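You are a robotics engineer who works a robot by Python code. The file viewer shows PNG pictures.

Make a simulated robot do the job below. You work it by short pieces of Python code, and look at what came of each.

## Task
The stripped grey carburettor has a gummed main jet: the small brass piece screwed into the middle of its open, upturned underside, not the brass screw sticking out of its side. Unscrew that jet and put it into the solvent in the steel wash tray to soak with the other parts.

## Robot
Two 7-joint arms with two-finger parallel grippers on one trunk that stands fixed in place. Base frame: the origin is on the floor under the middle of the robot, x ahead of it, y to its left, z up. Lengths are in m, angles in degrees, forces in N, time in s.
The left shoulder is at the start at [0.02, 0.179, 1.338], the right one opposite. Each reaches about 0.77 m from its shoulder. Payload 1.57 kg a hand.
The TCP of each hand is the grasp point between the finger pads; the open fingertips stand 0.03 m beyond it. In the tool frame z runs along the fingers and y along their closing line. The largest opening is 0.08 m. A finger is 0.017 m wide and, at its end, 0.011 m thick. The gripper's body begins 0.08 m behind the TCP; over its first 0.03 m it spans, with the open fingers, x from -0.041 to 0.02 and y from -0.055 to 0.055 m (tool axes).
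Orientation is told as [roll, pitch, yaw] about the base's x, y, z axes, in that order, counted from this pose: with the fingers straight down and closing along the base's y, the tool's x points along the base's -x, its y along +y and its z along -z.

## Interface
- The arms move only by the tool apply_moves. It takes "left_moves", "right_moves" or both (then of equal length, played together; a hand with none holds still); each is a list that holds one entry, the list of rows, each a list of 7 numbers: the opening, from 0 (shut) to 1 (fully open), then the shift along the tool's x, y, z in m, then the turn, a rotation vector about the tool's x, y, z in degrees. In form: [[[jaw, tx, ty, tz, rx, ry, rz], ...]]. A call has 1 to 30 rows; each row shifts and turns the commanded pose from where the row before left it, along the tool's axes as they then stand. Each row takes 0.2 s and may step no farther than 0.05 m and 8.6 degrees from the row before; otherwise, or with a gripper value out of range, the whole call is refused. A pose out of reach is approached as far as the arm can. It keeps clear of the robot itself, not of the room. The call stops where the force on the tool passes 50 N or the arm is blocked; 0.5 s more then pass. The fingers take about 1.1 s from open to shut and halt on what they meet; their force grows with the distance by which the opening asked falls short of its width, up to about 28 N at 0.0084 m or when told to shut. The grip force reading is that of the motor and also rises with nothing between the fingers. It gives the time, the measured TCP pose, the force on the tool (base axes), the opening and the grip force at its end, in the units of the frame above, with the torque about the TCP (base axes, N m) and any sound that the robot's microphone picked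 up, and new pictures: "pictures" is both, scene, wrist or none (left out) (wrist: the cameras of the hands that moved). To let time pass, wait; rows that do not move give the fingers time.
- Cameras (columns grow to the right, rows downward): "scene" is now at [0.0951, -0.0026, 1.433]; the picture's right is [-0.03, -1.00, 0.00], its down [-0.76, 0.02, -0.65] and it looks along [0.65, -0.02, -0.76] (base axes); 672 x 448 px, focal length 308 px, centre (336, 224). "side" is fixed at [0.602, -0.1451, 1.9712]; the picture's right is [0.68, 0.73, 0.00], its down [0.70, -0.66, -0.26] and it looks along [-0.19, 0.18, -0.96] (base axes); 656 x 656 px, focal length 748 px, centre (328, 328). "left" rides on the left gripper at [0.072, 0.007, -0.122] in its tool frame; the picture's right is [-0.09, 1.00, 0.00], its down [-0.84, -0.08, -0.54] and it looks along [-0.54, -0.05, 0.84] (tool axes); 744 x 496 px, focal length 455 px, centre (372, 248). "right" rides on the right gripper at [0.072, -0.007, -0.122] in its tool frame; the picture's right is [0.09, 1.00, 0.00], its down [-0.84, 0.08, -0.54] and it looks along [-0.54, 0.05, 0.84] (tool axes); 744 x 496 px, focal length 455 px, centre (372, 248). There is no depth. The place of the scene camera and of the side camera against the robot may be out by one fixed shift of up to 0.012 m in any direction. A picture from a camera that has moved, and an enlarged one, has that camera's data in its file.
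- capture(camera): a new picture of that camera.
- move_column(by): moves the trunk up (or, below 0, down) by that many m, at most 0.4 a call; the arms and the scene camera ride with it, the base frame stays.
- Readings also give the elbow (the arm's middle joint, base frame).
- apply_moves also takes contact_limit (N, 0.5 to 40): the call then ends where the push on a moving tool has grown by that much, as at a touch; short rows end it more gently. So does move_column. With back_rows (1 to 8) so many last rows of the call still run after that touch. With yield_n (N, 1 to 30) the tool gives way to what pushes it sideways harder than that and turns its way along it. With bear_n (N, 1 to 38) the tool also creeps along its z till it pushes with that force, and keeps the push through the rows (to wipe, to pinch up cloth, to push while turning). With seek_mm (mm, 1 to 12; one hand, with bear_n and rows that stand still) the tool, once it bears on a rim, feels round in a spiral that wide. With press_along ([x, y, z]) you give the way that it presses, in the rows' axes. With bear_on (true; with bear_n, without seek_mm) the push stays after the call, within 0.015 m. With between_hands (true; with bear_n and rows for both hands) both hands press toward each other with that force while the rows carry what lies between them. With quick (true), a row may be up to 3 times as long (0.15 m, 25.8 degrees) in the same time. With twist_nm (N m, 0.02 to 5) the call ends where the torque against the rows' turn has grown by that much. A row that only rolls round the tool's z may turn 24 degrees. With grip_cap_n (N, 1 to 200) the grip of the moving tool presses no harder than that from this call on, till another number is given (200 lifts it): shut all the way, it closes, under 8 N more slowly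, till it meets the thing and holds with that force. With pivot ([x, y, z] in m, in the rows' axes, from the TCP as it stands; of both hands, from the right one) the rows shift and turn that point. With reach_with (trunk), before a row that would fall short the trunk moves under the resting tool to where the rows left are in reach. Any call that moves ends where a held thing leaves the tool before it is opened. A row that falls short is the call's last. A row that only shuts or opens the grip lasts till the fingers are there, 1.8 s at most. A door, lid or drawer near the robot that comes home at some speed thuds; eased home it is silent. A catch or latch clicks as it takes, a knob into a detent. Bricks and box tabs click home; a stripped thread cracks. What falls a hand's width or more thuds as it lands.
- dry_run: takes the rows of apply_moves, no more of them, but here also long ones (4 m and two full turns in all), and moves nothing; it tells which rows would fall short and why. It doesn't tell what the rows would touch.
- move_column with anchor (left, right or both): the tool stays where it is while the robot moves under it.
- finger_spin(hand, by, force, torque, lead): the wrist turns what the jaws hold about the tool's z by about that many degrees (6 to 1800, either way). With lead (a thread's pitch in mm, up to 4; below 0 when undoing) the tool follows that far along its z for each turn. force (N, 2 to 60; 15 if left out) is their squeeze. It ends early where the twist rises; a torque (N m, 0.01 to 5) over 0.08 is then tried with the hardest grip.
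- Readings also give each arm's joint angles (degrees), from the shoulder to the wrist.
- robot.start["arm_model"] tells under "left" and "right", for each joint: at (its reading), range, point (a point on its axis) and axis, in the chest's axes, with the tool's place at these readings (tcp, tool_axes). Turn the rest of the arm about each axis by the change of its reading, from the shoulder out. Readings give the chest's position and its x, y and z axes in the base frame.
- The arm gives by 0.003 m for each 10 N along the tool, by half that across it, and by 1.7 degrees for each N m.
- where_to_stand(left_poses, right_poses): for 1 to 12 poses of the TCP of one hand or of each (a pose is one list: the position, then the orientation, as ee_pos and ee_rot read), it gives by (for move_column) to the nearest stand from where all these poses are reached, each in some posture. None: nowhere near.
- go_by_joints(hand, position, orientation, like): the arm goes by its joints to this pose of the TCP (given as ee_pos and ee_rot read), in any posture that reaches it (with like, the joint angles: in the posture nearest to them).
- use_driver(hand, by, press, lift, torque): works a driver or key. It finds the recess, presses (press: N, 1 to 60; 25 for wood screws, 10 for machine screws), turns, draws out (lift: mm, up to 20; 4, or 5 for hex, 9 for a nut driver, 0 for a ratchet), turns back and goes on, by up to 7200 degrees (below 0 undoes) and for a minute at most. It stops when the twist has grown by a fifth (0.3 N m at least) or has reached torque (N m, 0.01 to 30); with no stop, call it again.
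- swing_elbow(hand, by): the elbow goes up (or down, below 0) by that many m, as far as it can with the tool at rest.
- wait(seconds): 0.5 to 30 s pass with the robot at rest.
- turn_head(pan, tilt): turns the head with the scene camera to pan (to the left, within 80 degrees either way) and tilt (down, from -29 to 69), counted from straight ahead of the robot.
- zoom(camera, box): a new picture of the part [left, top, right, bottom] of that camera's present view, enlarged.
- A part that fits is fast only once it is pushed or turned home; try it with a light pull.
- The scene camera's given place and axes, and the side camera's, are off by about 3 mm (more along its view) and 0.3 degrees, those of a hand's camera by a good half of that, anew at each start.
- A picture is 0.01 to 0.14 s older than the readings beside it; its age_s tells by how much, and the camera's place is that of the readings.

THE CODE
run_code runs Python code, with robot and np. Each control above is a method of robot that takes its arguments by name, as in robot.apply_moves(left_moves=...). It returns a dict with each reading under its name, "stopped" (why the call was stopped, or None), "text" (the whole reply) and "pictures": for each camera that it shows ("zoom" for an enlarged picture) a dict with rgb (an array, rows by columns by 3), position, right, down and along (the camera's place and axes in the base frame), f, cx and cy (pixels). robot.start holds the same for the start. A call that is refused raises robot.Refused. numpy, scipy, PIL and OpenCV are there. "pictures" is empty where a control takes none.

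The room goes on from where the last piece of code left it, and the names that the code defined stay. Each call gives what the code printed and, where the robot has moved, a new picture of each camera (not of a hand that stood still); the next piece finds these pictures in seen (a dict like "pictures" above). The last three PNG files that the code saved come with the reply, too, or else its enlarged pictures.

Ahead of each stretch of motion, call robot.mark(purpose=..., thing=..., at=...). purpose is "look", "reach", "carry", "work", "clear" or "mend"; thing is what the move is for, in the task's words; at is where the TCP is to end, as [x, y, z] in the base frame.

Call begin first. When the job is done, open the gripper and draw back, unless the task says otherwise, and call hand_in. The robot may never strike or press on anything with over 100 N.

Request:
begin()

```text
The code runs in /workdir/runs/start0.
clock: 0.0
left_ee_pos: [0.4009, 0.0194, 1.2396]
left_ee_rot: [0.1, 0.0, -0.1]
left_ft_force: [0.1, 1.1, 0.1]
left_torque: [-0.01, 0.01, 0.0]
left_grip_width: 0.08
left_grip_force: 0.2
left_joint angles: [95.0, 20.8, -74.8, 92.8, -84.3, 106.6, -106.6]
left_elbow: [0.301, 0.256, 1.3733]
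right_ee_pos: [0.376, -0.2716, 1.3067]
right_ee_rot: [0.0, 0.0, -0.1]
right_ft_force: [0.1, 0.7, -0.9]
right_torque: [-0.04, 0.04, 0.01]
right_grip_width: 0.0801
right_grip_force: 0.0
right_joint angles: [107.9, 59.6, -78.2, 98.8, -75.7, 115.2, -136.5]
right_elbow: [0.1821, -0.4135, 1.3982]
trunk travel left (down, up): [-0.391, 0.179]
chest position: [-0.0003, -0.0003, 1.3398]
chest axes: [[1.0, -0.0004, 0.0], [0.0004, 1.0, 0.0], [0.0, 0.0, 1.0]]
head pan, tilt: [-1.7, 49.6]
at 0 s; pictures: scene, right, left, side
```

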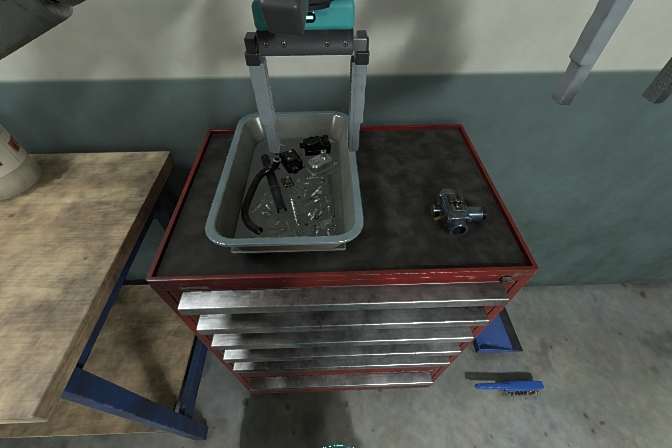

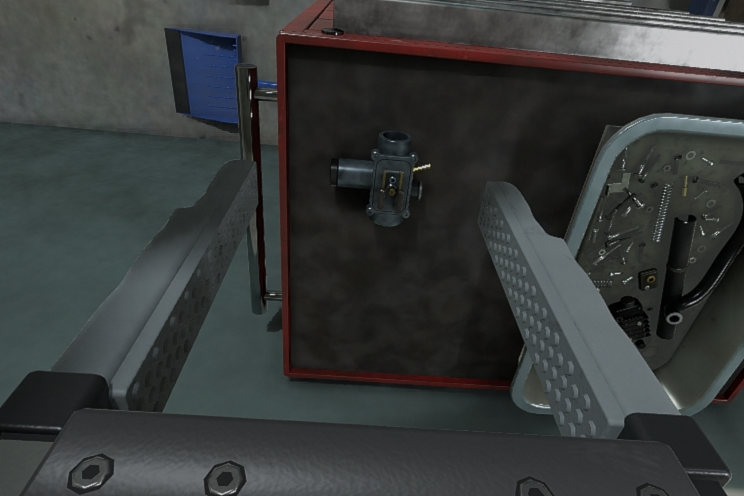

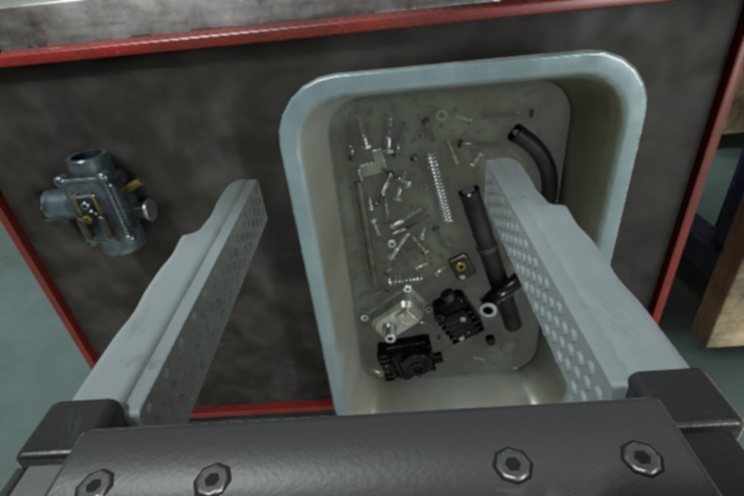

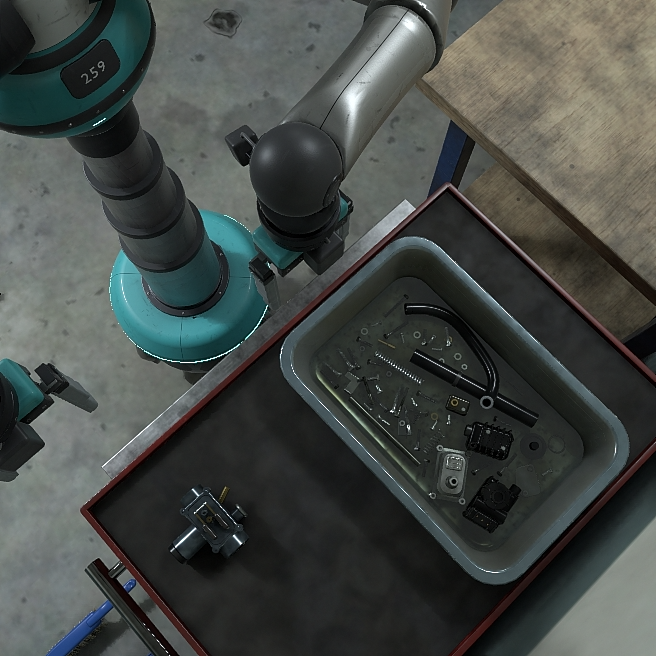

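```python
from PIL import Image
def sv(p,n):
    Image.fromarray(np.asarray(p['rgb']).astype(np.uint8)).save(n)
print(robot.start.keys())
Z={}
for cam,box in [('right',[325,115,450,240]),('side',[155,470,265,580]),('scene',[420,175,500,245])]:
    r=robot.zoom(camera=cam,box=box)
    Z[cam]=r['pictures']['zoom']
    print(r['text'])
    print({k:v for k,v in Z[cam].items() if k!='rgb'},Z[cam]['rgb'].shape)
    sv(Z[cam],f'z_{cam}.png')
print(robot.start['arm_model'])
```

```text
dict_keys(['stopped', 'text', 'clock', 'left_ee_pos', 'left_ee_rot', 'left_ft_force', 'left_torque', 'left_grip_width', 'left_grip_force', 'left_joint angles', 'left_elbow', 'right_ee_pos', 'right_ee_rot', 'right_ft_force', 'right_torque', 'right_grip_width', 'right_grip_force', 'right_joint angles', 'right_elbow', 'trunk travel left (down, up)', 'chest position', 'chest axes', 'head pan, tilt', 'pictures', 'arm_model'])
3.97 times; it has an f, cx and cy of its own
{'position': array([ 0.3016, -0.279 ,  1.4282]), 'right': array([-9.030e-02,  9.959e-01,  9.000e-04]), 'down': array([0.8366, 0.0753, 0.5425]), 'along': array([ 0.5402,  0.0498, -0.84  ]), 'f': 1805.4, 'cx': 310.5, 'cy': 527.7, 'age_s': 0.114} (496, 744, 3)
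5.96 times; it has an f, cx and cy of its own
{'position': array([ 0.602 , -0.1451,  1.9712]), 'right': array([0.6835, 0.73  , 0.    ]), 'down': array([ 0.7045, -0.6596, -0.2621]), 'along': array([-0.1913,  0.1791, -0.965 ]), 'f': 4461.3, 'cx': 1031.7, 'cy': -846.8, 'age_s': 0.114} (656, 656, 3)
6.40 times; it has an f, cx and cy of its own
{'position': array([ 0.0951, -0.0026,  1.433 ]), 'right': array([-0.0306, -0.9995,  0.    ]), 'down': array([-0.7606,  0.0233, -0.6488]), 'along': array([ 0.6484, -0.0199, -0.761 ]), 'f': 1968.4, 'cx': -457.6, 'cy': 313.6, 'age_s': 0.118} (448, 672, 3)
{'left': {'at': [94.96, 20.76, -74.82, 92.76, -84.33, 106.64, -106.57], 'range': [[-66.0, 170.0], [-23.0, 147.0], [-147.0, 147.0], [2.0, 144.0], [-164.0, 164.0], [-115.0, 115.0], [-172.0, 172.0]], 'point': [[0.02, 0.1132, 0.0], [0.02, 0.1792, 0.0], [0.1014, 0.2102, 0.0071], [0.3003, 0.2569, 0.0317], [0.3505, 0.1866, 0.0591], [0.4004, 0.0188, 0.1114], [0.4004, 0.0188, 0.0564]], 'axis': [[0.0, -1.0, 0.0], [-0.0864, 0.0, 0.9963], [-0.9316, -0.3544, -0.0808], [0.1758, -0.2449, -0.9535], [-0.2728, 0.9185, -0.2862], [0.9586, 0.2847, 0.0001], [0.0, -0.0001, 1.0]], 'slides': [False, False, False, False, False, False, False], 'tcp': [0.4004, 0.0188, -0.0986], 'tool_axes': [[-1.0, 0.0005, 0.0], [0.0005, 1.0, 0.0001], [0.0, 0.0001, -1.0]]}, 'right': {'at': [107.87, 59.62, -78.17, 98.84, -75.72, 115.16, -136.53], 'range': [[-66.0, 170.0], [-23.0, 147.0], [-147.0, 147.0], [2.0, 144.0], [-164.0, 164.0], [-115.0, 115.0], [-172.0, 172.0]], 'point': [[0.02, -0.1132, 0.0], [0.02, -0.1792, 0.0], [0.062, -0.2546, 0.0136], [0.1811, -0.4164, 0.0581], [0.2544, -0.3849, 0.1009], [0.3747, -0.2713, 0.1786], [0.3747, -0.2713, 0.1236]], 'axis': [[0.0, -1.0, 0.0], [0.3069, 0.0, -0.9518], [0.4813, -0.8627, 0.1552],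 [-0.4687, -0.1037, 0.8773], [0.6579, 0.6217, 0.425], [-0.6868, 0.7268, 0.0], [-0.0002, -0.0001, -1.0]], 'slides': [False, False, False, False, False, False, False], 'tcp': [0.3746, -0.2713, -0.0314], 'tool_axes': [[-1.0, 0.0015, 0.0002], [0.0015, 1.0, -0.0001], [-0.0002, -0.0001, -1.0]]}}
at 0 s; pictures: z_right.png, z_side.png, z_scene.png
```

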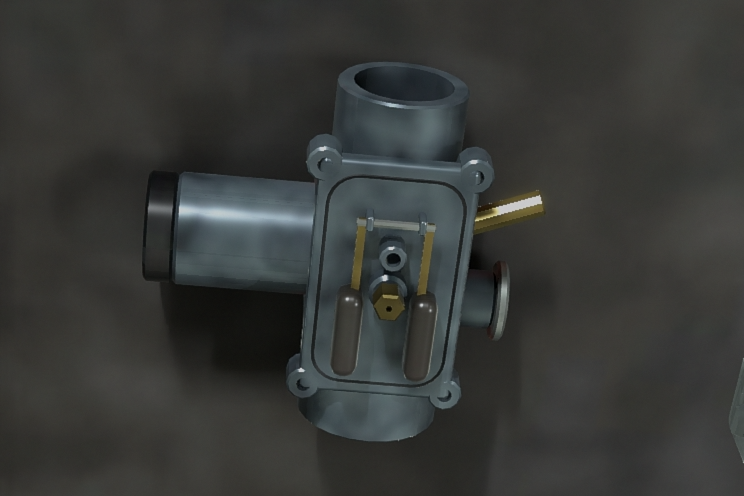

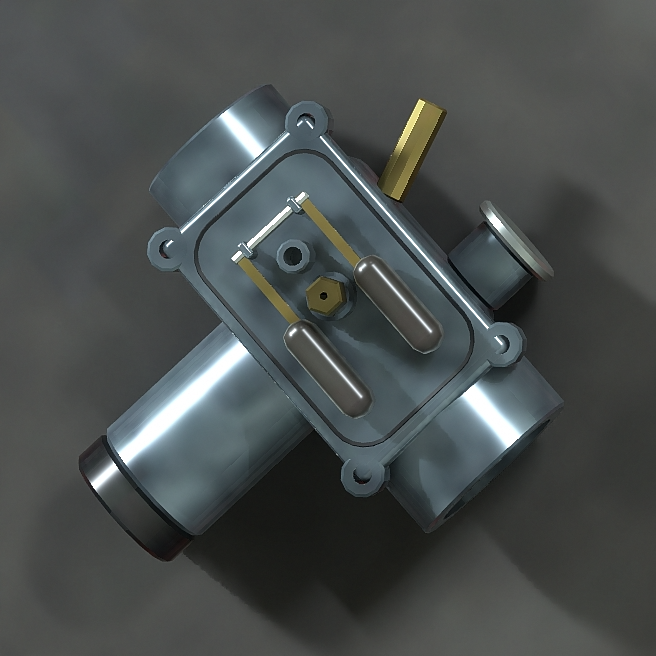

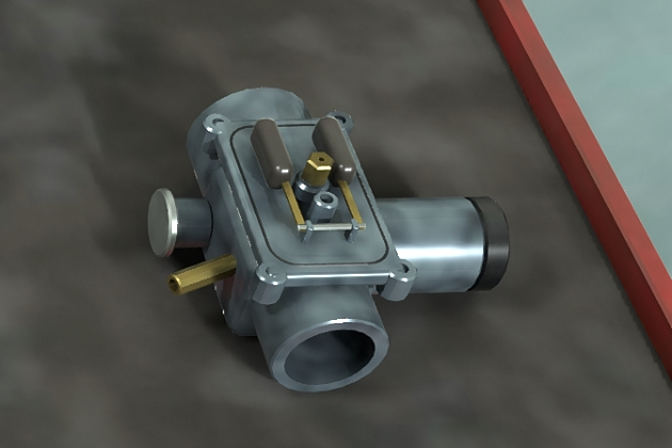

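```python
r=robot.zoom(camera='left',box=[30,140,170,265]); Z['left']=r['pictures']['zoom']; sv(Z['left'],'z_left.png')
print({k:v for k,v in Z['left'].items() if k!='rgb'})
def ray(p,uv):
    d=np.array(p['along'])+np.array(p['right'])*(uv[0]-p['cx'])/p['f']+np.array(p['down'])*(uv[1]-p['cy'])/p['f']
    return np.array(p['position'],float),d/np.linalg.norm(d)
def tri(obs):
    A=np.zeros((3,3));b=np.zeros(3)
    for p,uv in obs:
        o,d=ray(p,uv);M=np.eye(3)-np.outer(d,d);A+=M;b+=M@o
    X=np.linalg.solve(A,b)
    res=[]
    for p,uv in obs:
        o,d=ray(p,uv);v=X-o;res.append(np.linalg.norm(v-d*(v@d)))
    return X,np.round(np.array(res)*1000,1)
def proj(p,X):
    v=np.array(X)-p['position'];z=v@p['along']
    return np.array([p['cx']+p['f']*(v@p['right'])/z,p['cy']+p['f']*(v@p['down'])/z])
def onz(p,uv,z):
    o,d=ray(p,uv);return o+d*(z-o[2])/d[2]
np.set_printoptions(precision=4,suppress=True)
F={'jet':[(389,309),(323.5,296),(321,159)],
'pilot':[(393.5,259),(292,256),(326,201)],
'lug_nearR':[(324,163),(162,248),(403,269)],
'lug_nearL':[(478,175),(306,119),(270,273)],
'lug_farR':[(301,382),(362,476),(341,119)],
'lug_farL':[(445,395),(502,343),(216,123)],
}
for k,v in F.items():
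    print(k,tri([(Z['right'],v[0]),(Z['side'],v[1]),(Z['scene'],v[2])]),tri([(Z['right'],v[0]),(Z['side'],v[1])]),tri([(Z['right'],v[0]),(Z['scene'],v[2])]),tri([(Z['side'],v[1]),(Z['scene'],v[2])]))
```

```text
{'position': array([0.3283, 0.0241, 1.3618]), 'right': array([ 9.450e-02,  9.956e-01, -3.000e-04]), 'down': array([ 0.8365, -0.0792,  0.5421]), 'along': array([ 0.5397, -0.0515, -0.8403]), 'f': 1805.4, 'cx': 1451.3, 'cy': 428.5, 'age_s': 0.12}
jet (array([ 0.4934, -0.2416,  1.0272]), array([0.7, 0.6, 0.6])) (array([ 0.4931, -0.2418,  1.0292]), array([0.2, 0.2])) (array([ 0.4947, -0.2418,  1.0256]), array([0.2, 0.2])) (array([ 0.493 , -0.2415,  1.027 ]), array([0.4, 0.4]))
pilot (array([ 0.4823, -0.2416,  1.0214]), array([1. , 0.7, 0.7])) (array([ 0.4821, -0.2418,  1.0243]), array([0.2, 0.2])) (array([ 0.4838, -0.2418,  1.0196]), array([0.5, 0.5])) (array([ 0.4818, -0.2416,  1.0211]), array([0.4, 0.4]))
lug_nearR (array([ 0.4619, -0.2606,  1.0141]), array([1.2, 1.2, 1.1])) (array([ 0.4616, -0.2609,  1.0182]), array([0., 0.])) (array([ 0.4638, -0.2608,  1.0115]), array([0.4, 0.4])) (array([ 0.4613, -0.2606,  1.0136]), array([1., 1.]))
lug_nearL (array([ 0.4622, -0.2224,  1.013 ]), array([1.2, 0.9, 0.8])) (array([ 0.462 , -0.2228,  1.0157]), array([0.7, 0.7])) (array([ 0.4641, -0.2228,  1.0106]), array([0.2, 0.2])) (array([ 0.4616, -0.222 ,  1.0131]), array([0.5, 0.5]))
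lug_farR (array([ 0.524 , -0.2608,  1.0127]), array([0.1, 0.2, 0.3])) (array([ 0.5239, -0.2609,  1.013 ]), array([0., 0.])) (array([ 0.5244, -0.2608,  1.0123]), array([0.1, 0.1])) (array([ 0.5239, -0.2608,  1.0127]), array([0.2, 0.2]))
lug_farL (array([ 0.5241, -0.2225,  1.0123]), array([0.7, 0.5, 0.4])) (array([ 0.5239, -0.2228,  1.0136]), array([0.4, 0.4])) (array([ 0.5255, -0.2228,  1.0108]), array([0., 0.])) (array([ 0.5237, -0.2222,  1.0124]), array([0.2, 0.2]))
at 0 s; pictures: z_left.png
```

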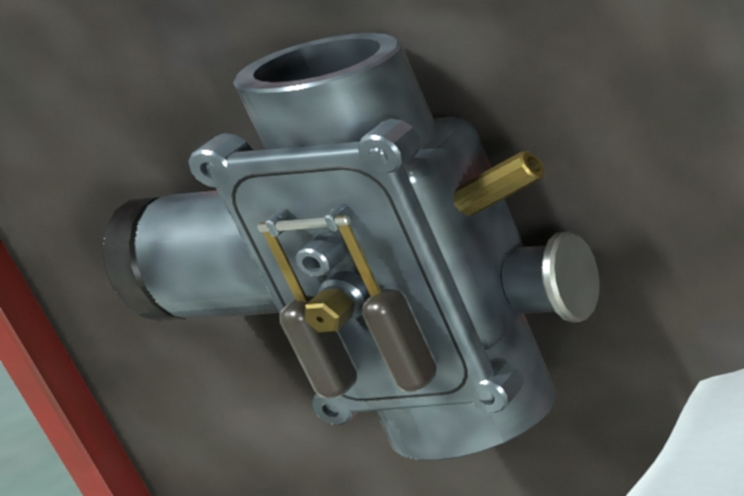

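```python
L={'jet':(320.5,320),'pilot':(311.5,262),'lug_nearR':(208,166),'lug_nearL':(380,153),'lug_farR':(331,409),'lug_farL':(490,395)}
for k,v in F.items():
    print(k,tri([(Z['right'],v[0]),(Z['left'],L[k])]),tri([(Z['right'],v[0]),(Z['left'],L[k]),(Z['side'],v[1]),(Z['scene'],v[2])]))
# bigger zooms of jet
def crop(p,c,h,s):
    im=Image.fromarray(p['rgb'].astype(np.uint8)).crop((c[0]-h,c[1]-h,c[0]+h,c[1]+h)).resize((2*h*s,2*h*s),Image.LANCZOS)
    return im
W=Image.new('RGB',(1280,1280))
for i,(k,c) in enumerate([('right',(389,300)),('side',(324,296)),('scene',(321,170)),('left',(330,310))]):
    W.paste(crop(Z[k],c,80,4),((i%2)*640,(i//2)*640))
W.save('jets.png')
S=robot.start['pictures']
print(S.keys())
```

```text
jet (array([ 0.4987, -0.2409,  1.017 ]), array([0.4, 0.4])) (array([ 0.4949, -0.2409,  1.0234]), array([1.1, 4.2, 2.8, 2.1]))
pilot (array([ 0.4874, -0.2408,  1.0115]), array([0.5, 0.5])) (array([ 0.4838, -0.2409,  1.0177]), array([1.3, 4.1, 2.9, 1.9]))
lug_nearR (array([ 0.4672, -0.2601,  1.0021]), array([0.6, 0.6])) (array([ 0.4635, -0.26  ,  1.0094]), array([1.5, 4.7, 3.7, 2. ]))
lug_nearL (array([ 0.4673, -0.2216,  1.0021]), array([0.2, 0.2])) (array([ 0.4637, -0.2216,  1.0092]), array([1.4, 4.3, 3.1, 1.9]))
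lug_farR (array([ 0.5295, -0.2604,  1.0018]), array([0.3, 0.3])) (array([ 0.5256, -0.2602,  1.0088]), array([0.7, 4.3, 2.4, 2.5]))
lug_farL (array([ 0.5296, -0.2217,  1.0019]), array([0.6, 0.6])) (array([ 0.5255, -0.2217,  1.0087]), array([1.3, 4.1, 2.4, 2.1]))
dict_keys(['scene', 'right', 'left', 'side'])
at 0 s; pictures: jets.png
```

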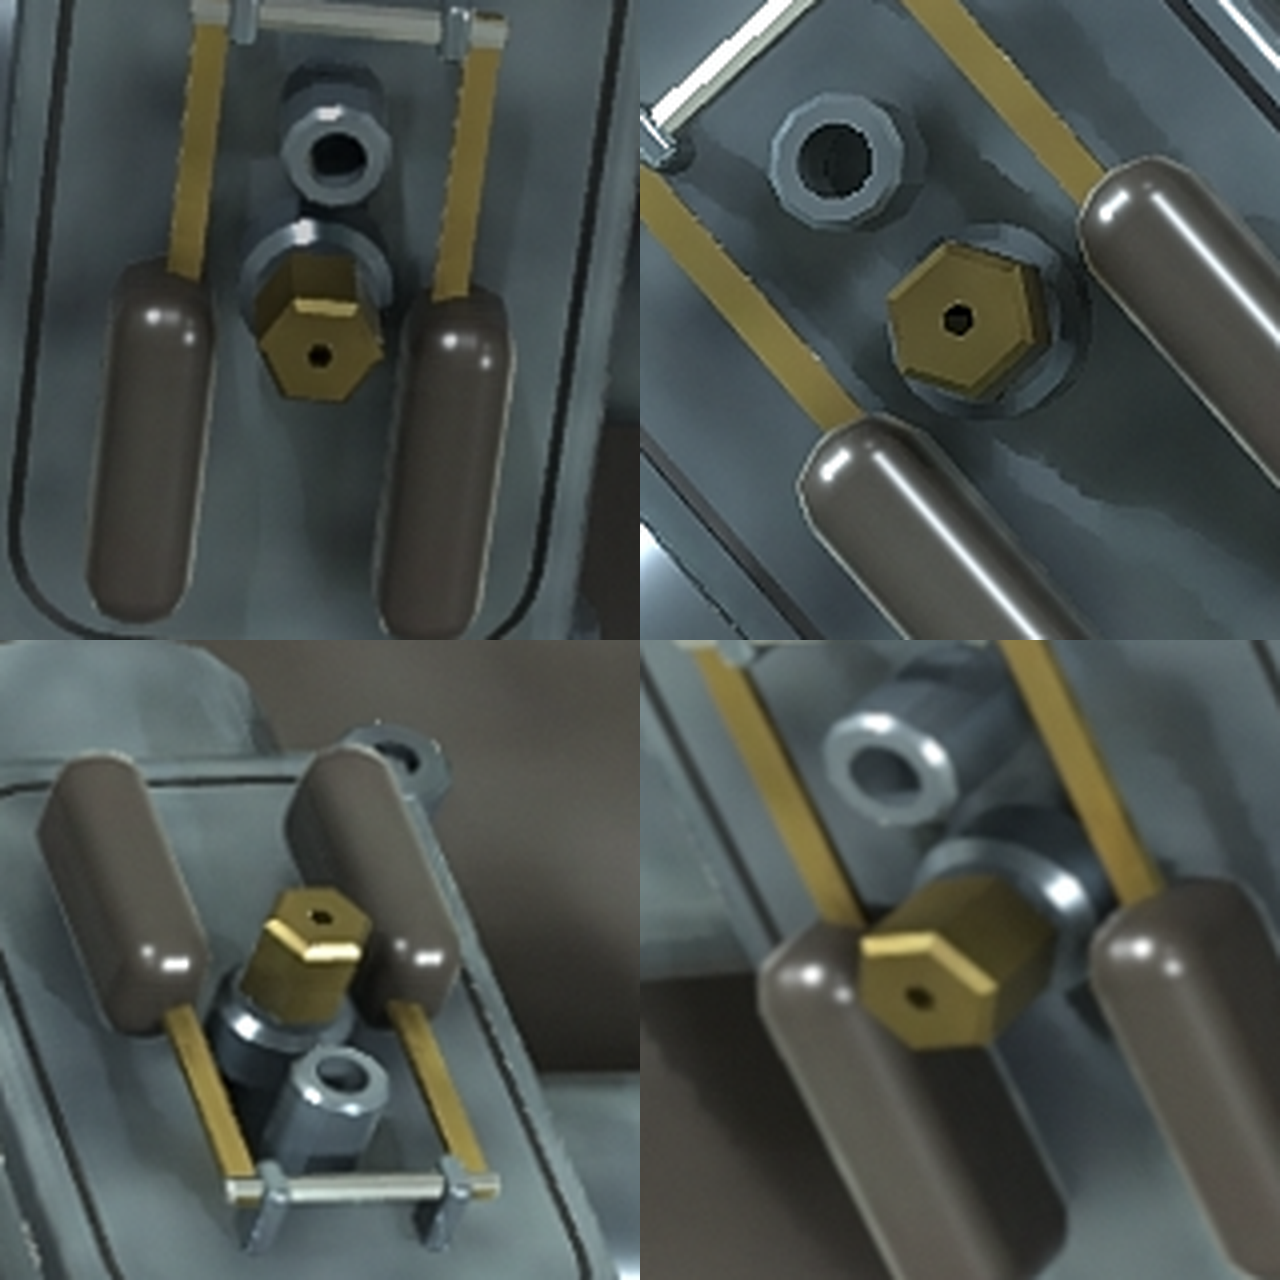

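```python
SH=np.array([0.0057,0.0005,-0.0105])
def fix(p):
    q=dict(p);q['position']=np.array(p['position'])+SH;return q
Zs,Zc=fix(Z['side']),fix(Z['scene'])
Ss,Sc=fix(S['side']),fix(S['scene'])
print('cab corner near right',tri([(Ss,(81,510)),(Sc,(537,267)),(S['right'],(279,36))]))
print('cab corner near left',tri([(Ss,(448,184)),(Sc,(147,279))]))
print('cab far right',tri([(Sc,(461,125)),(S['right'],(285,376))]))
print('screw tip',tri([(Z['right'],(543,201)),(Zs,(432,104)),(Zc,(175,284)),(Z['left'],(532,165))]))
print('knob centre',tri([(Zc,(160,222)),(Z['left'],(576,277))]))
print('pin ends',tri([(Z['right'],(357,222)),(Zs,(233,260)),(Zc,(365,226)),(Z['left'],(258,227))]),tri([(Z['right'],(436,228)),(Zs,(307,194)),(Zc,(298,228)),(Z['left'],(350,219))]))
Zz={}
for cam,box in [('side',[270,225,640,595]),('scene',[190,100,380,265])]:
    r=robot.zoom(camera=cam,box=box);Zz[cam]=fix(r['pictures']['zoom']);sv(Zz[cam],f't_{cam}.png')
r=robot.zoom(camera='left',box=[270,40,660,420]);Zz['left']=r['pictures']['zoom'];sv(Zz['left'],'t_left.png')
```

```text
cab corner near right (array([ 0.3731, -0.3564,  0.975 ]), array([1.4, 3.1, 1.8]))
cab corner near left (array([0.3739, 0.3093, 0.9719]), array([3.4, 3.4]))
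cab far right (array([ 0.8305, -0.3598,  0.9671]), array([2., 2.]))
screw tip (array([ 0.4804, -0.2013,  0.9836]), array([0.2, 0.3, 0.3, 0.4]))
knob centre (array([ 0.5136, -0.2068,  0.9748]), array([0.3, 0.3]))
pin ends (array([ 0.4795, -0.2508,  1.0084]), array([0.6, 0.4, 0.5, 0.5])) (array([ 0.4797, -0.231 ,  1.0078]), array([0.5, 0.3, 0.1, 0.5]))
at 0 s; pictures: t_side.png, t_scene.png, t_left.png
```

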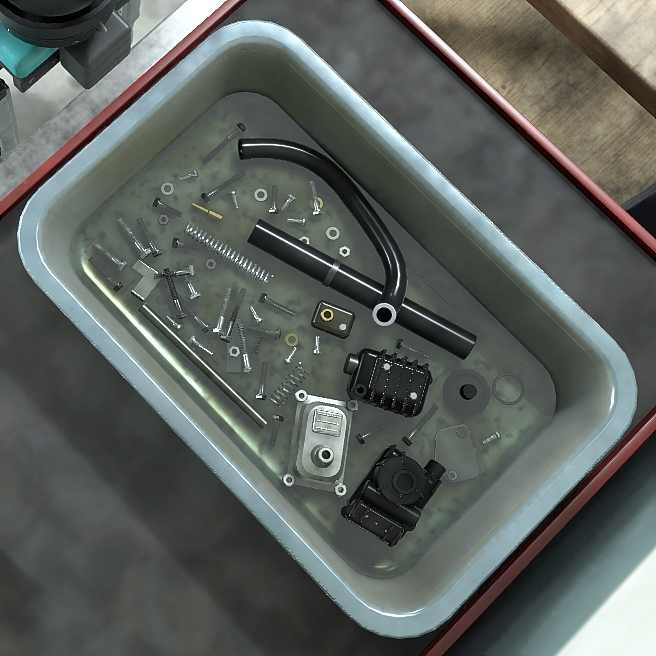

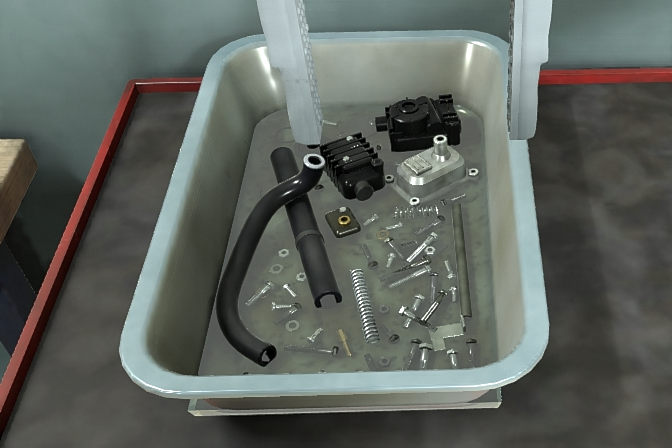

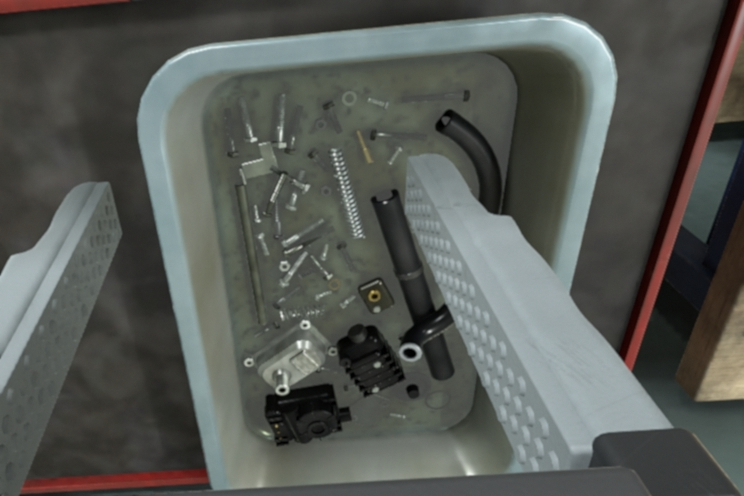

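```python
T={'brass ring':[(326.5,314),(344,220),(374,296)],
'hose eye':[(384,314),(314,161),(411,353)],
'washer':[(167,189),(293,326),(349,98)],
'nut':[(234,352),(415,249),(285,266)],
'brass washer':[(292,340),(384,235),(335,284)],
'nipple':[(324,456),(440,139),(282,390)],
'lug':[(301,396),(414,202),(305,325)]}
for k,v in T.items(): print(k,tri([(Zz['side'],v[0]),(Zz['scene'],v[1]),(Zz['left'],v[2])]))
# rim: right outer edge
for z in [1.04,1.05,1.06,1.07,1.08,1.09]:
    print(z,'side',onz(Zz['side'],(180,449),z),'scene',onz(Zz['scene'],(540,240),z),'left',onz(Zz['left'],(175,300),z),'right',onz(S['right'],(580,200),z), 'near: side',onz(Zz['side'],(120,110),z),'scene',onz(Zz['scene'],(330,391),z))
from PIL import ImageDraw
def overlay(p,polys,scale=1):
    im=Image.fromarray(p['rgb'].astype(np.uint8))
    if scale!=1: im=im.resize((im.width*scale,im.height*scale),Image.LANCZOS)
    d=ImageDraw.Draw(im)
    for P,c in polys:
        pts=[tuple((proj(p,x))*scale) for x in P]
        d.line(pts,fill=c,width=1)
    return im
def circ(c,r,ax,n=36,a0=0):
    t=np.linspace(0,2*np.pi,n+1)+np.radians(a0);i,j=[(1,2),(0,2),(0,1)][ax]
    P=np.tile(np.array(c,float),(n+1,1));P[:,i]+=r*np.cos(t);P[:,j]+=r*np.sin(t);return P
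J=np.array([0.4987,-0.2409,1.017])
polys=[(circ(J,0.004,2,6,30),'red'),(circ(J-[0,0,0.007],0.004,2,6,30),'red'),
(circ([0.4487,-0.241,0.977],0.0175,0),'yellow'),(circ([0.5487,-0.241,0.977],0.019,0),'yellow'),
(circ([0.4987,-0.310,0.977],0.015,1),'cyan')]
W=Image.new('RGB',(1488,1152))
for i,p in enumerate([Z['right'],Z['left'],Zs,Zc]): W.paste(overlay(p,polys),((i%2)*744,(i//2)*496))
W.save('ov.png')
```

```text
brass ring (array([0.6019, 0.0878, 0.982 ]), array([1.6, 2.6, 1.5]))
hose eye (array([0.6303, 0.1092, 1.0186]), array([1.5, 3.2, 2.1]))
washer (array([0.4478, 0.0772, 1.017 ]), array([17.2, 26.3, 15.6]))
nut (array([0.5745, 0.0239, 0.9729]), array([3.2, 5.7, 2.6]))
brass washer (array([0.5977, 0.0581, 0.9684]), array([1.5, 3.2, 1.8]))
nipple (array([0.6717, 0.0098, 1.006 ]), array([0.3, 1.5, 1.6]))
lug (array([0.6317, 0.0329, 0.9736]), array([1. , 2.1, 1.6]))
1.04 side [ 0.5986 -0.064   1.04  ] scene [ 0.5102 -0.0584  1.04  ] left [ 0.5522 -0.053   1.04  ] right [ 0.4794 -0.0638  1.04  ] near: side [0.3937 0.073  1.04  ] scene [0.3886 0.0715 1.04  ]
1.05 side [ 0.5987 -0.0649  1.05  ] scene [ 0.4995 -0.0569  1.05  ] left [ 0.5453 -0.0506  1.05  ] right [ 0.4748 -0.0694  1.05  ] near: side [0.396  0.0706 1.05  ] scene [0.381  0.0696 1.05  ]
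1.06 side [ 0.5988 -0.0657  1.06  ] scene [ 0.4888 -0.0555  1.06  ] left [ 0.5383 -0.0482  1.06  ] right [ 0.4702 -0.0749  1.06  ] near: side [0.3983 0.0683 1.06  ] scene [0.3735 0.0677 1.06  ]
1.07 side [ 0.5989 -0.0666  1.07  ] scene [ 0.4781 -0.054   1.07  ] left [ 0.5313 -0.0458  1.07  ] right [ 0.4656 -0.0804  1.07  ] near: side [0.4006 0.0659 1.07  ] scene [0.366  0.0657 1.07  ]
1.08 side [ 0.599  -0.0675  1.08  ] scene [ 0.4674 -0.0525  1.08  ] left [ 0.5244 -0.0434  1.08  ] right [ 0.461 -0.086  1.08 ] near: side [0.403  0.0635 1.08  ] scene [0.3585 0.0638 1.08  ]
1.09 side [ 0.5991 -0.0684  1.09  ] scene [ 0.4567 -0.0511  1.09  ] left [ 0.5174 -0.041   1.09  ] right [ 0.4565 -0.0915  1.09  ] near: side [0.4053 0.0612 1.09  ] scene [0.3509 0.0619 1.09  ]
at 0 s; pictures: ov.png
```

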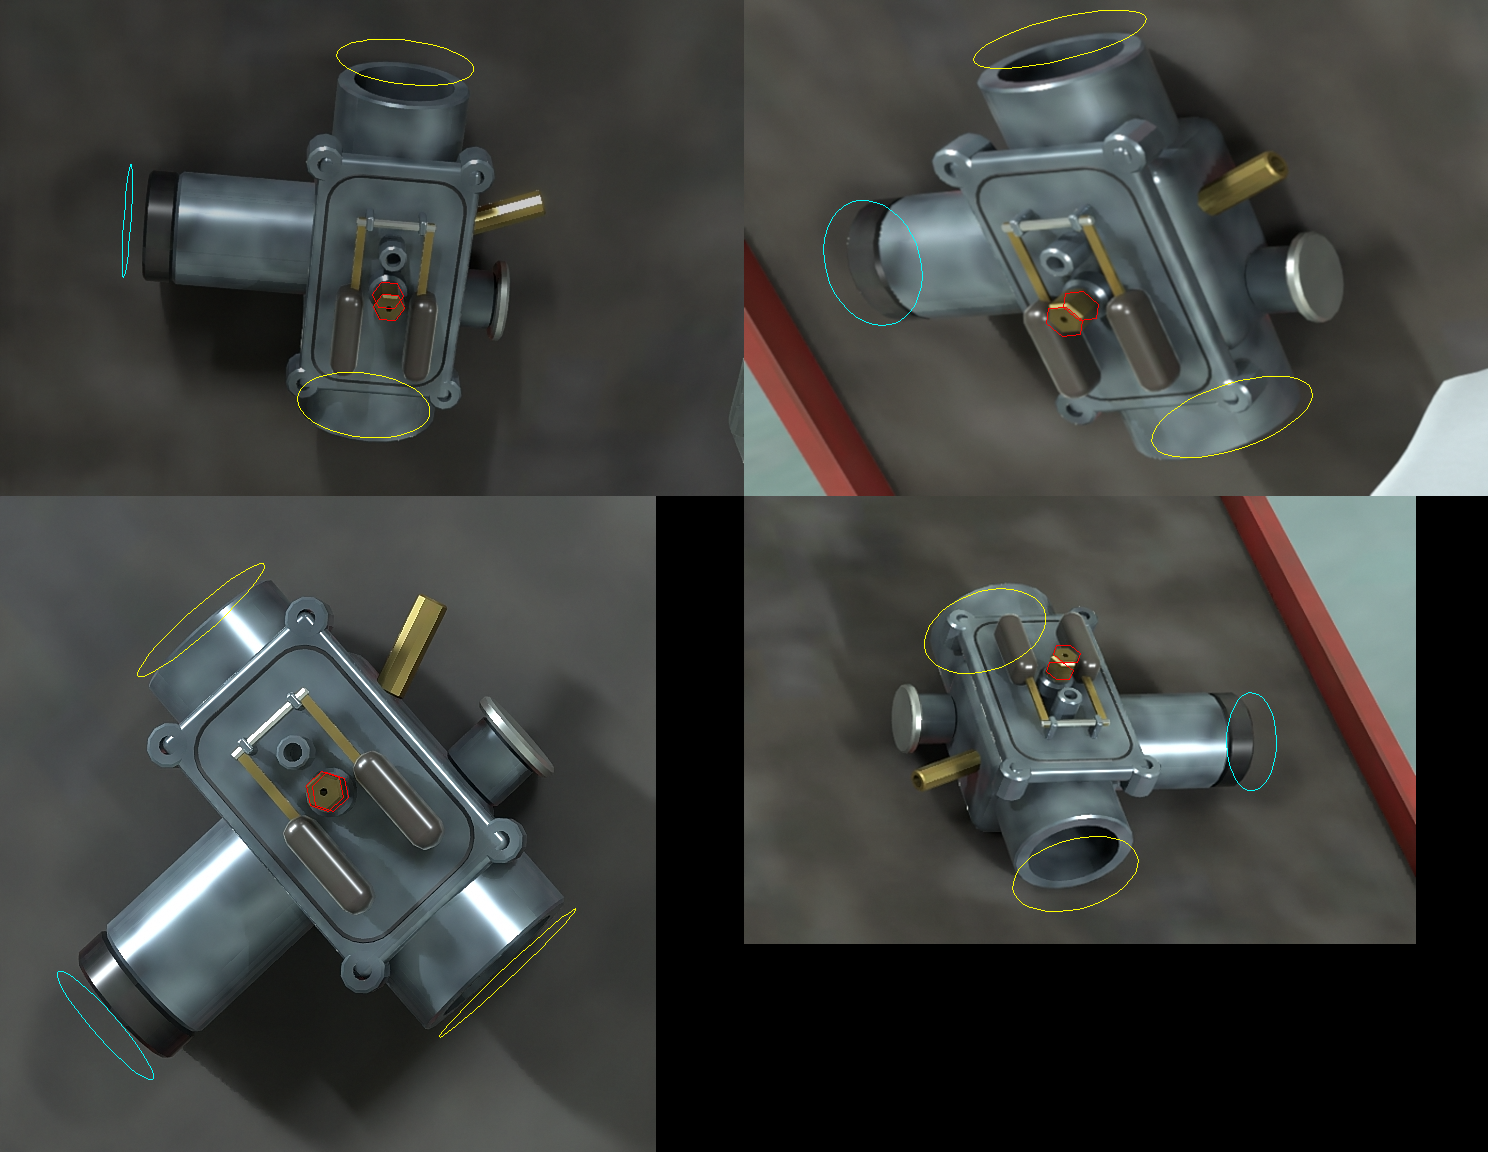

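```python
print('spigot centre',tri([(Z['right'],(403,84)),(Z['left'],(316,61)),(Zc,(330,355))]))
def fl(y,zt,zb,x0=0.4975,x1=0.5225,r=0.0033):
    out=[]
    for x in (x0+r,x1-r):
        for z in (zt-r,zb+r):
            out.append((x,y,z))
    return out
def sph(p,c,r):
    v=np.array(c)-p['position'];v/=np.linalg.norm(v);a=np.cross(v,[1,0,0]);a/=np.linalg.norm(a);b=np.cross(v,a)
    t=np.linspace(0,2*np.pi,25)
    return np.array(c)+r*(np.outer(np.cos(t),a)+np.outer(np.sin(t),b))
W=Image.new('RGB',(1488,1152))
W2=Image.new('RGB',(1280,1280))
for i,(p,c) in enumerate([(Z['right'],(389,310)),(Z['left'],(350,320)),(Zs,(360,335)),(Zc,(305,170))]):
    polys=[(circ(J,0.004,2,6,30),'red'),(circ(J-[0,0,0.007],0.004,2,6,30),'red'),
    (circ([0.4537,-0.241,0.979],0.017,0),'yellow'),(circ([0.5467,-0.241,0.979],0.019,0),'yellow'),
    (circ([0.4987,-0.304,0.979],0.0145,1),'cyan')]
    for y in (-0.2409-0.0095,-0.2409+0.0095):
        for cc in fl(y,1.0135,1.0035): polys.append((sph(p,cc,0.0033),'lime'))
    W.paste(overlay(p,polys),((i%2)*744,(i//2)*496))
    W2.paste(overlay(p,polys,3).crop((c[0]*3-320,c[1]*3-320,c[0]*3+320,c[1]*3+320)),((i%2)*640,(i//2)*640))
W.save('ov.png');W2.save('ov2.png')
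```

```text
spigot centre (array([ 0.453 , -0.2408,  0.9816]), array([0.4, 0.7, 0.7]))
at 0 s; pictures: ov.png, ov2.png
```

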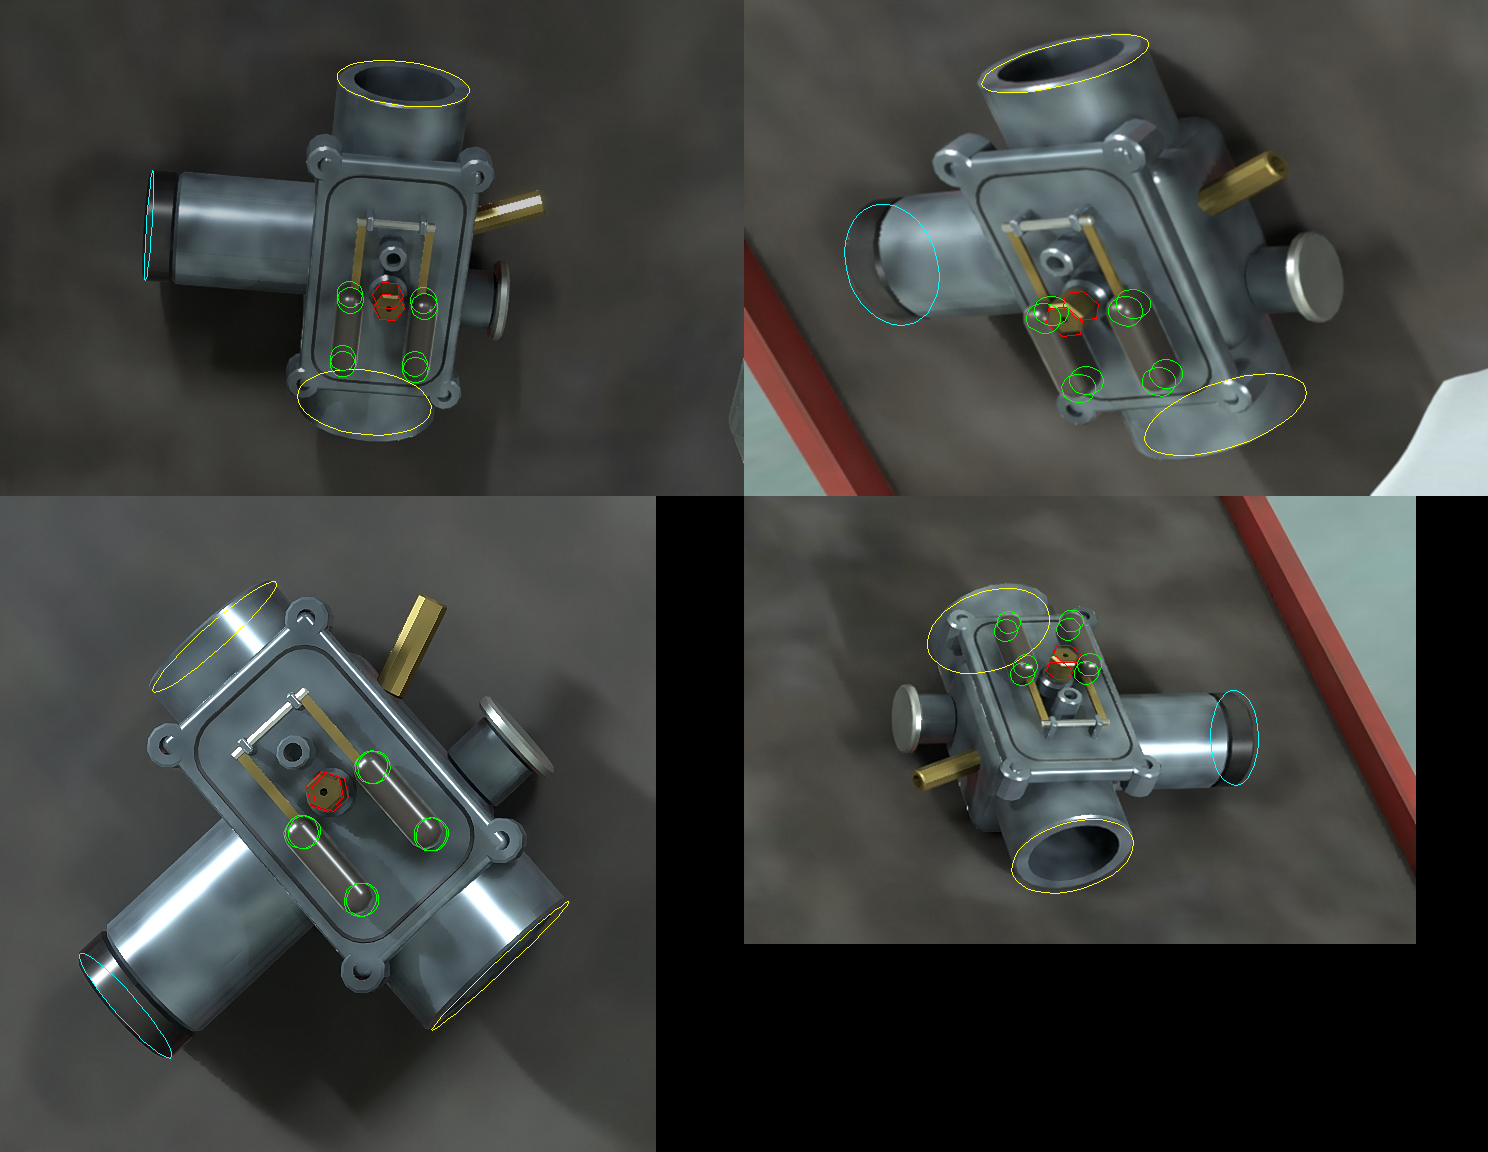

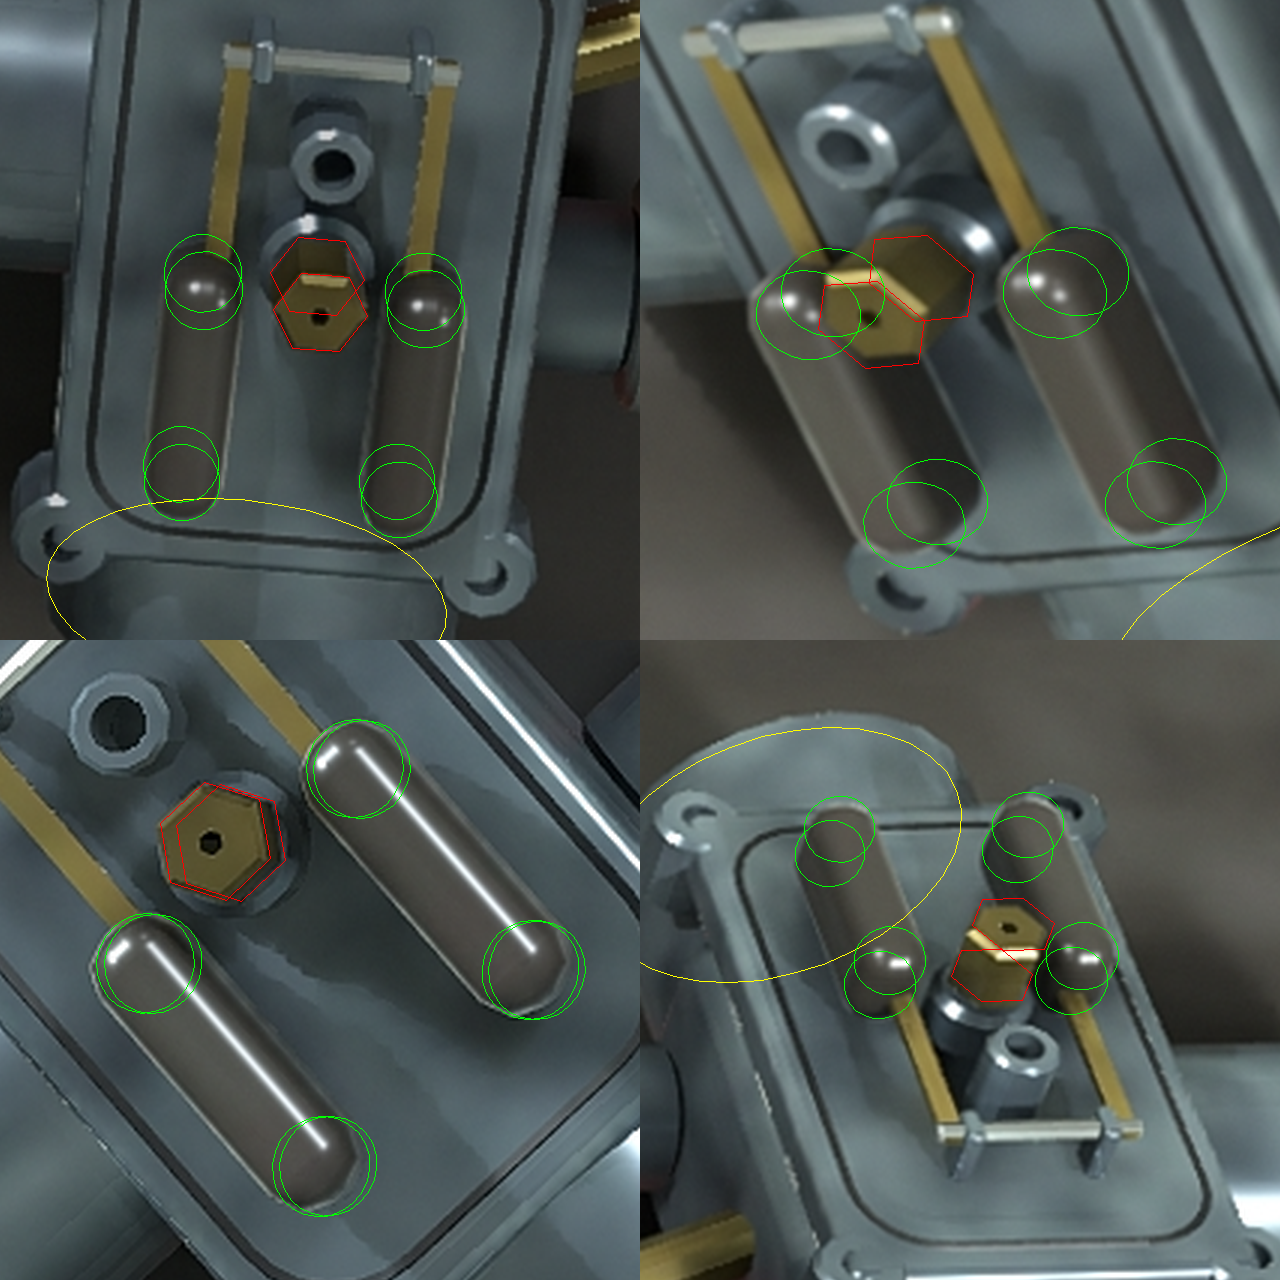

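```python
from scipy.spatial.transform import Rotation as Rot, Slerp
R0=np.diag([-1.,1,-1])
def RM(rpy): return Rot.from_euler('xyz',rpy,degrees=True).as_matrix()@R0
def RPY(R): return Rot.from_matrix(R@R0.T).as_euler('xyz',degrees=True)
def rows_from(p,R,poses):
    rows=[]
    for (q,Q,j) in poses:
        t=R.T@(q-p);rv=Rot.from_matrix(R.T@Q).as_rotvec(degrees=True)
        rows.append([float(j),*map(float,t),*map(float,rv)]);p,R=q,Q
    return rows
def prof(n,k=2):
    v=np.minimum(np.minimum(np.arange(1,n+1),np.arange(n,0,-1)),k+1).astype(float)
    return np.cumsum(v)/v.sum()
def path(p,R,j,q,Q,j2,n,ctrl=None,k=2):
    rv=Rot.from_matrix(R.T@Q).as_rotvec();out=[]
    pts=[np.array(p,float)]+[np.array(c,float) for c in (ctrl or [])]+[np.array(q,float)]
    for s in prof(n,k):
        P=pts
        while len(P)>1: P=[a*(1-s)+b*s for a,b in zip(P[:-1],P[1:])]
        out.append((P[0],R@Rot.from_rotvec(rv*s).as_matrix(),j+(j2-j)*s))
    return out
st=robot.start
cp=np.array(st['right_ee_pos']);cR=RM(st['right_ee_rot'])
print(st['right_ee_pos'],st['right_ee_rot'])
P1=path(cp,cR,1,[J[0],J[1],1.072],RM([0,0,-90]),0.2,14,ctrl=[[0.485,-0.245,1.19]])
rows=rows_from(cp,cR,P1)
print(np.array(rows))
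print(robot.dry_run(right_moves=[rows])['text'])
print(robot.where_to_stand(right_poses=[[J[0],J[1],1.043,0,0,-90],[J[0],J[1],1.043,0,0,30],[0.5,0.04,1.01,0,0,0],[0.5,0.04,1.1,0,0,0]])['text'])
r=robot.zoom(camera='right',box=[440,160,590,280]);sv(r['pictures']['zoom'],'f1.png')
r=robot.zoom(camera='scene',box=[530,20,670,120]);sv(r['pictures']['zoom'],'f2.png')
r=robot.zoom(camera='side',box=[0,340,130,480]);sv(r['pictures']['zoom'],'f3.png')
```

```text
[0.376, -0.2716, 1.3067] [0.0, 0.0, -0.1]
[[ 0.9778 -0.006   0.0015  0.0065  0.      0.      2.4972]
 [ 0.9333 -0.0114  0.0033  0.013   0.      0.      4.9944]
 [ 0.8667 -0.0155  0.0061  0.0195  0.      0.      7.4917]
 [ 0.8    -0.0134  0.0074  0.0195  0.      0.      7.4917]
 [ 0.7333 -0.0112  0.0083  0.0195  0.      0.      7.4917]
 [ 0.6667 -0.0091  0.0087  0.0195  0.      0.      7.4917]
 [ 0.6    -0.007   0.0088  0.0195  0.      0.      7.4917]
 [ 0.5333 -0.0051  0.0085  0.0196  0.      0.      7.4917]
 [ 0.4667 -0.0034  0.0078  0.0196  0.      0.      7.4917]
 [ 0.4    -0.0019  0.0069  0.0196  0.      0.      7.4917]
 [ 0.3333 -0.0008  0.0057  0.0196  0.      0.      7.4917]
 [ 0.2667  0.      0.0044  0.0196  0.      0.      7.4917]
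 [ 0.2222  0.0003  0.0022  0.0131  0.      0.      4.9944]
 [ 0.2     0.0002  0.0008  0.0066  0.      0.      2.4972]]
every row is in reach
by: None
at 0 s; pictures: scene, side, f1.png, f2.png, f3.png
```

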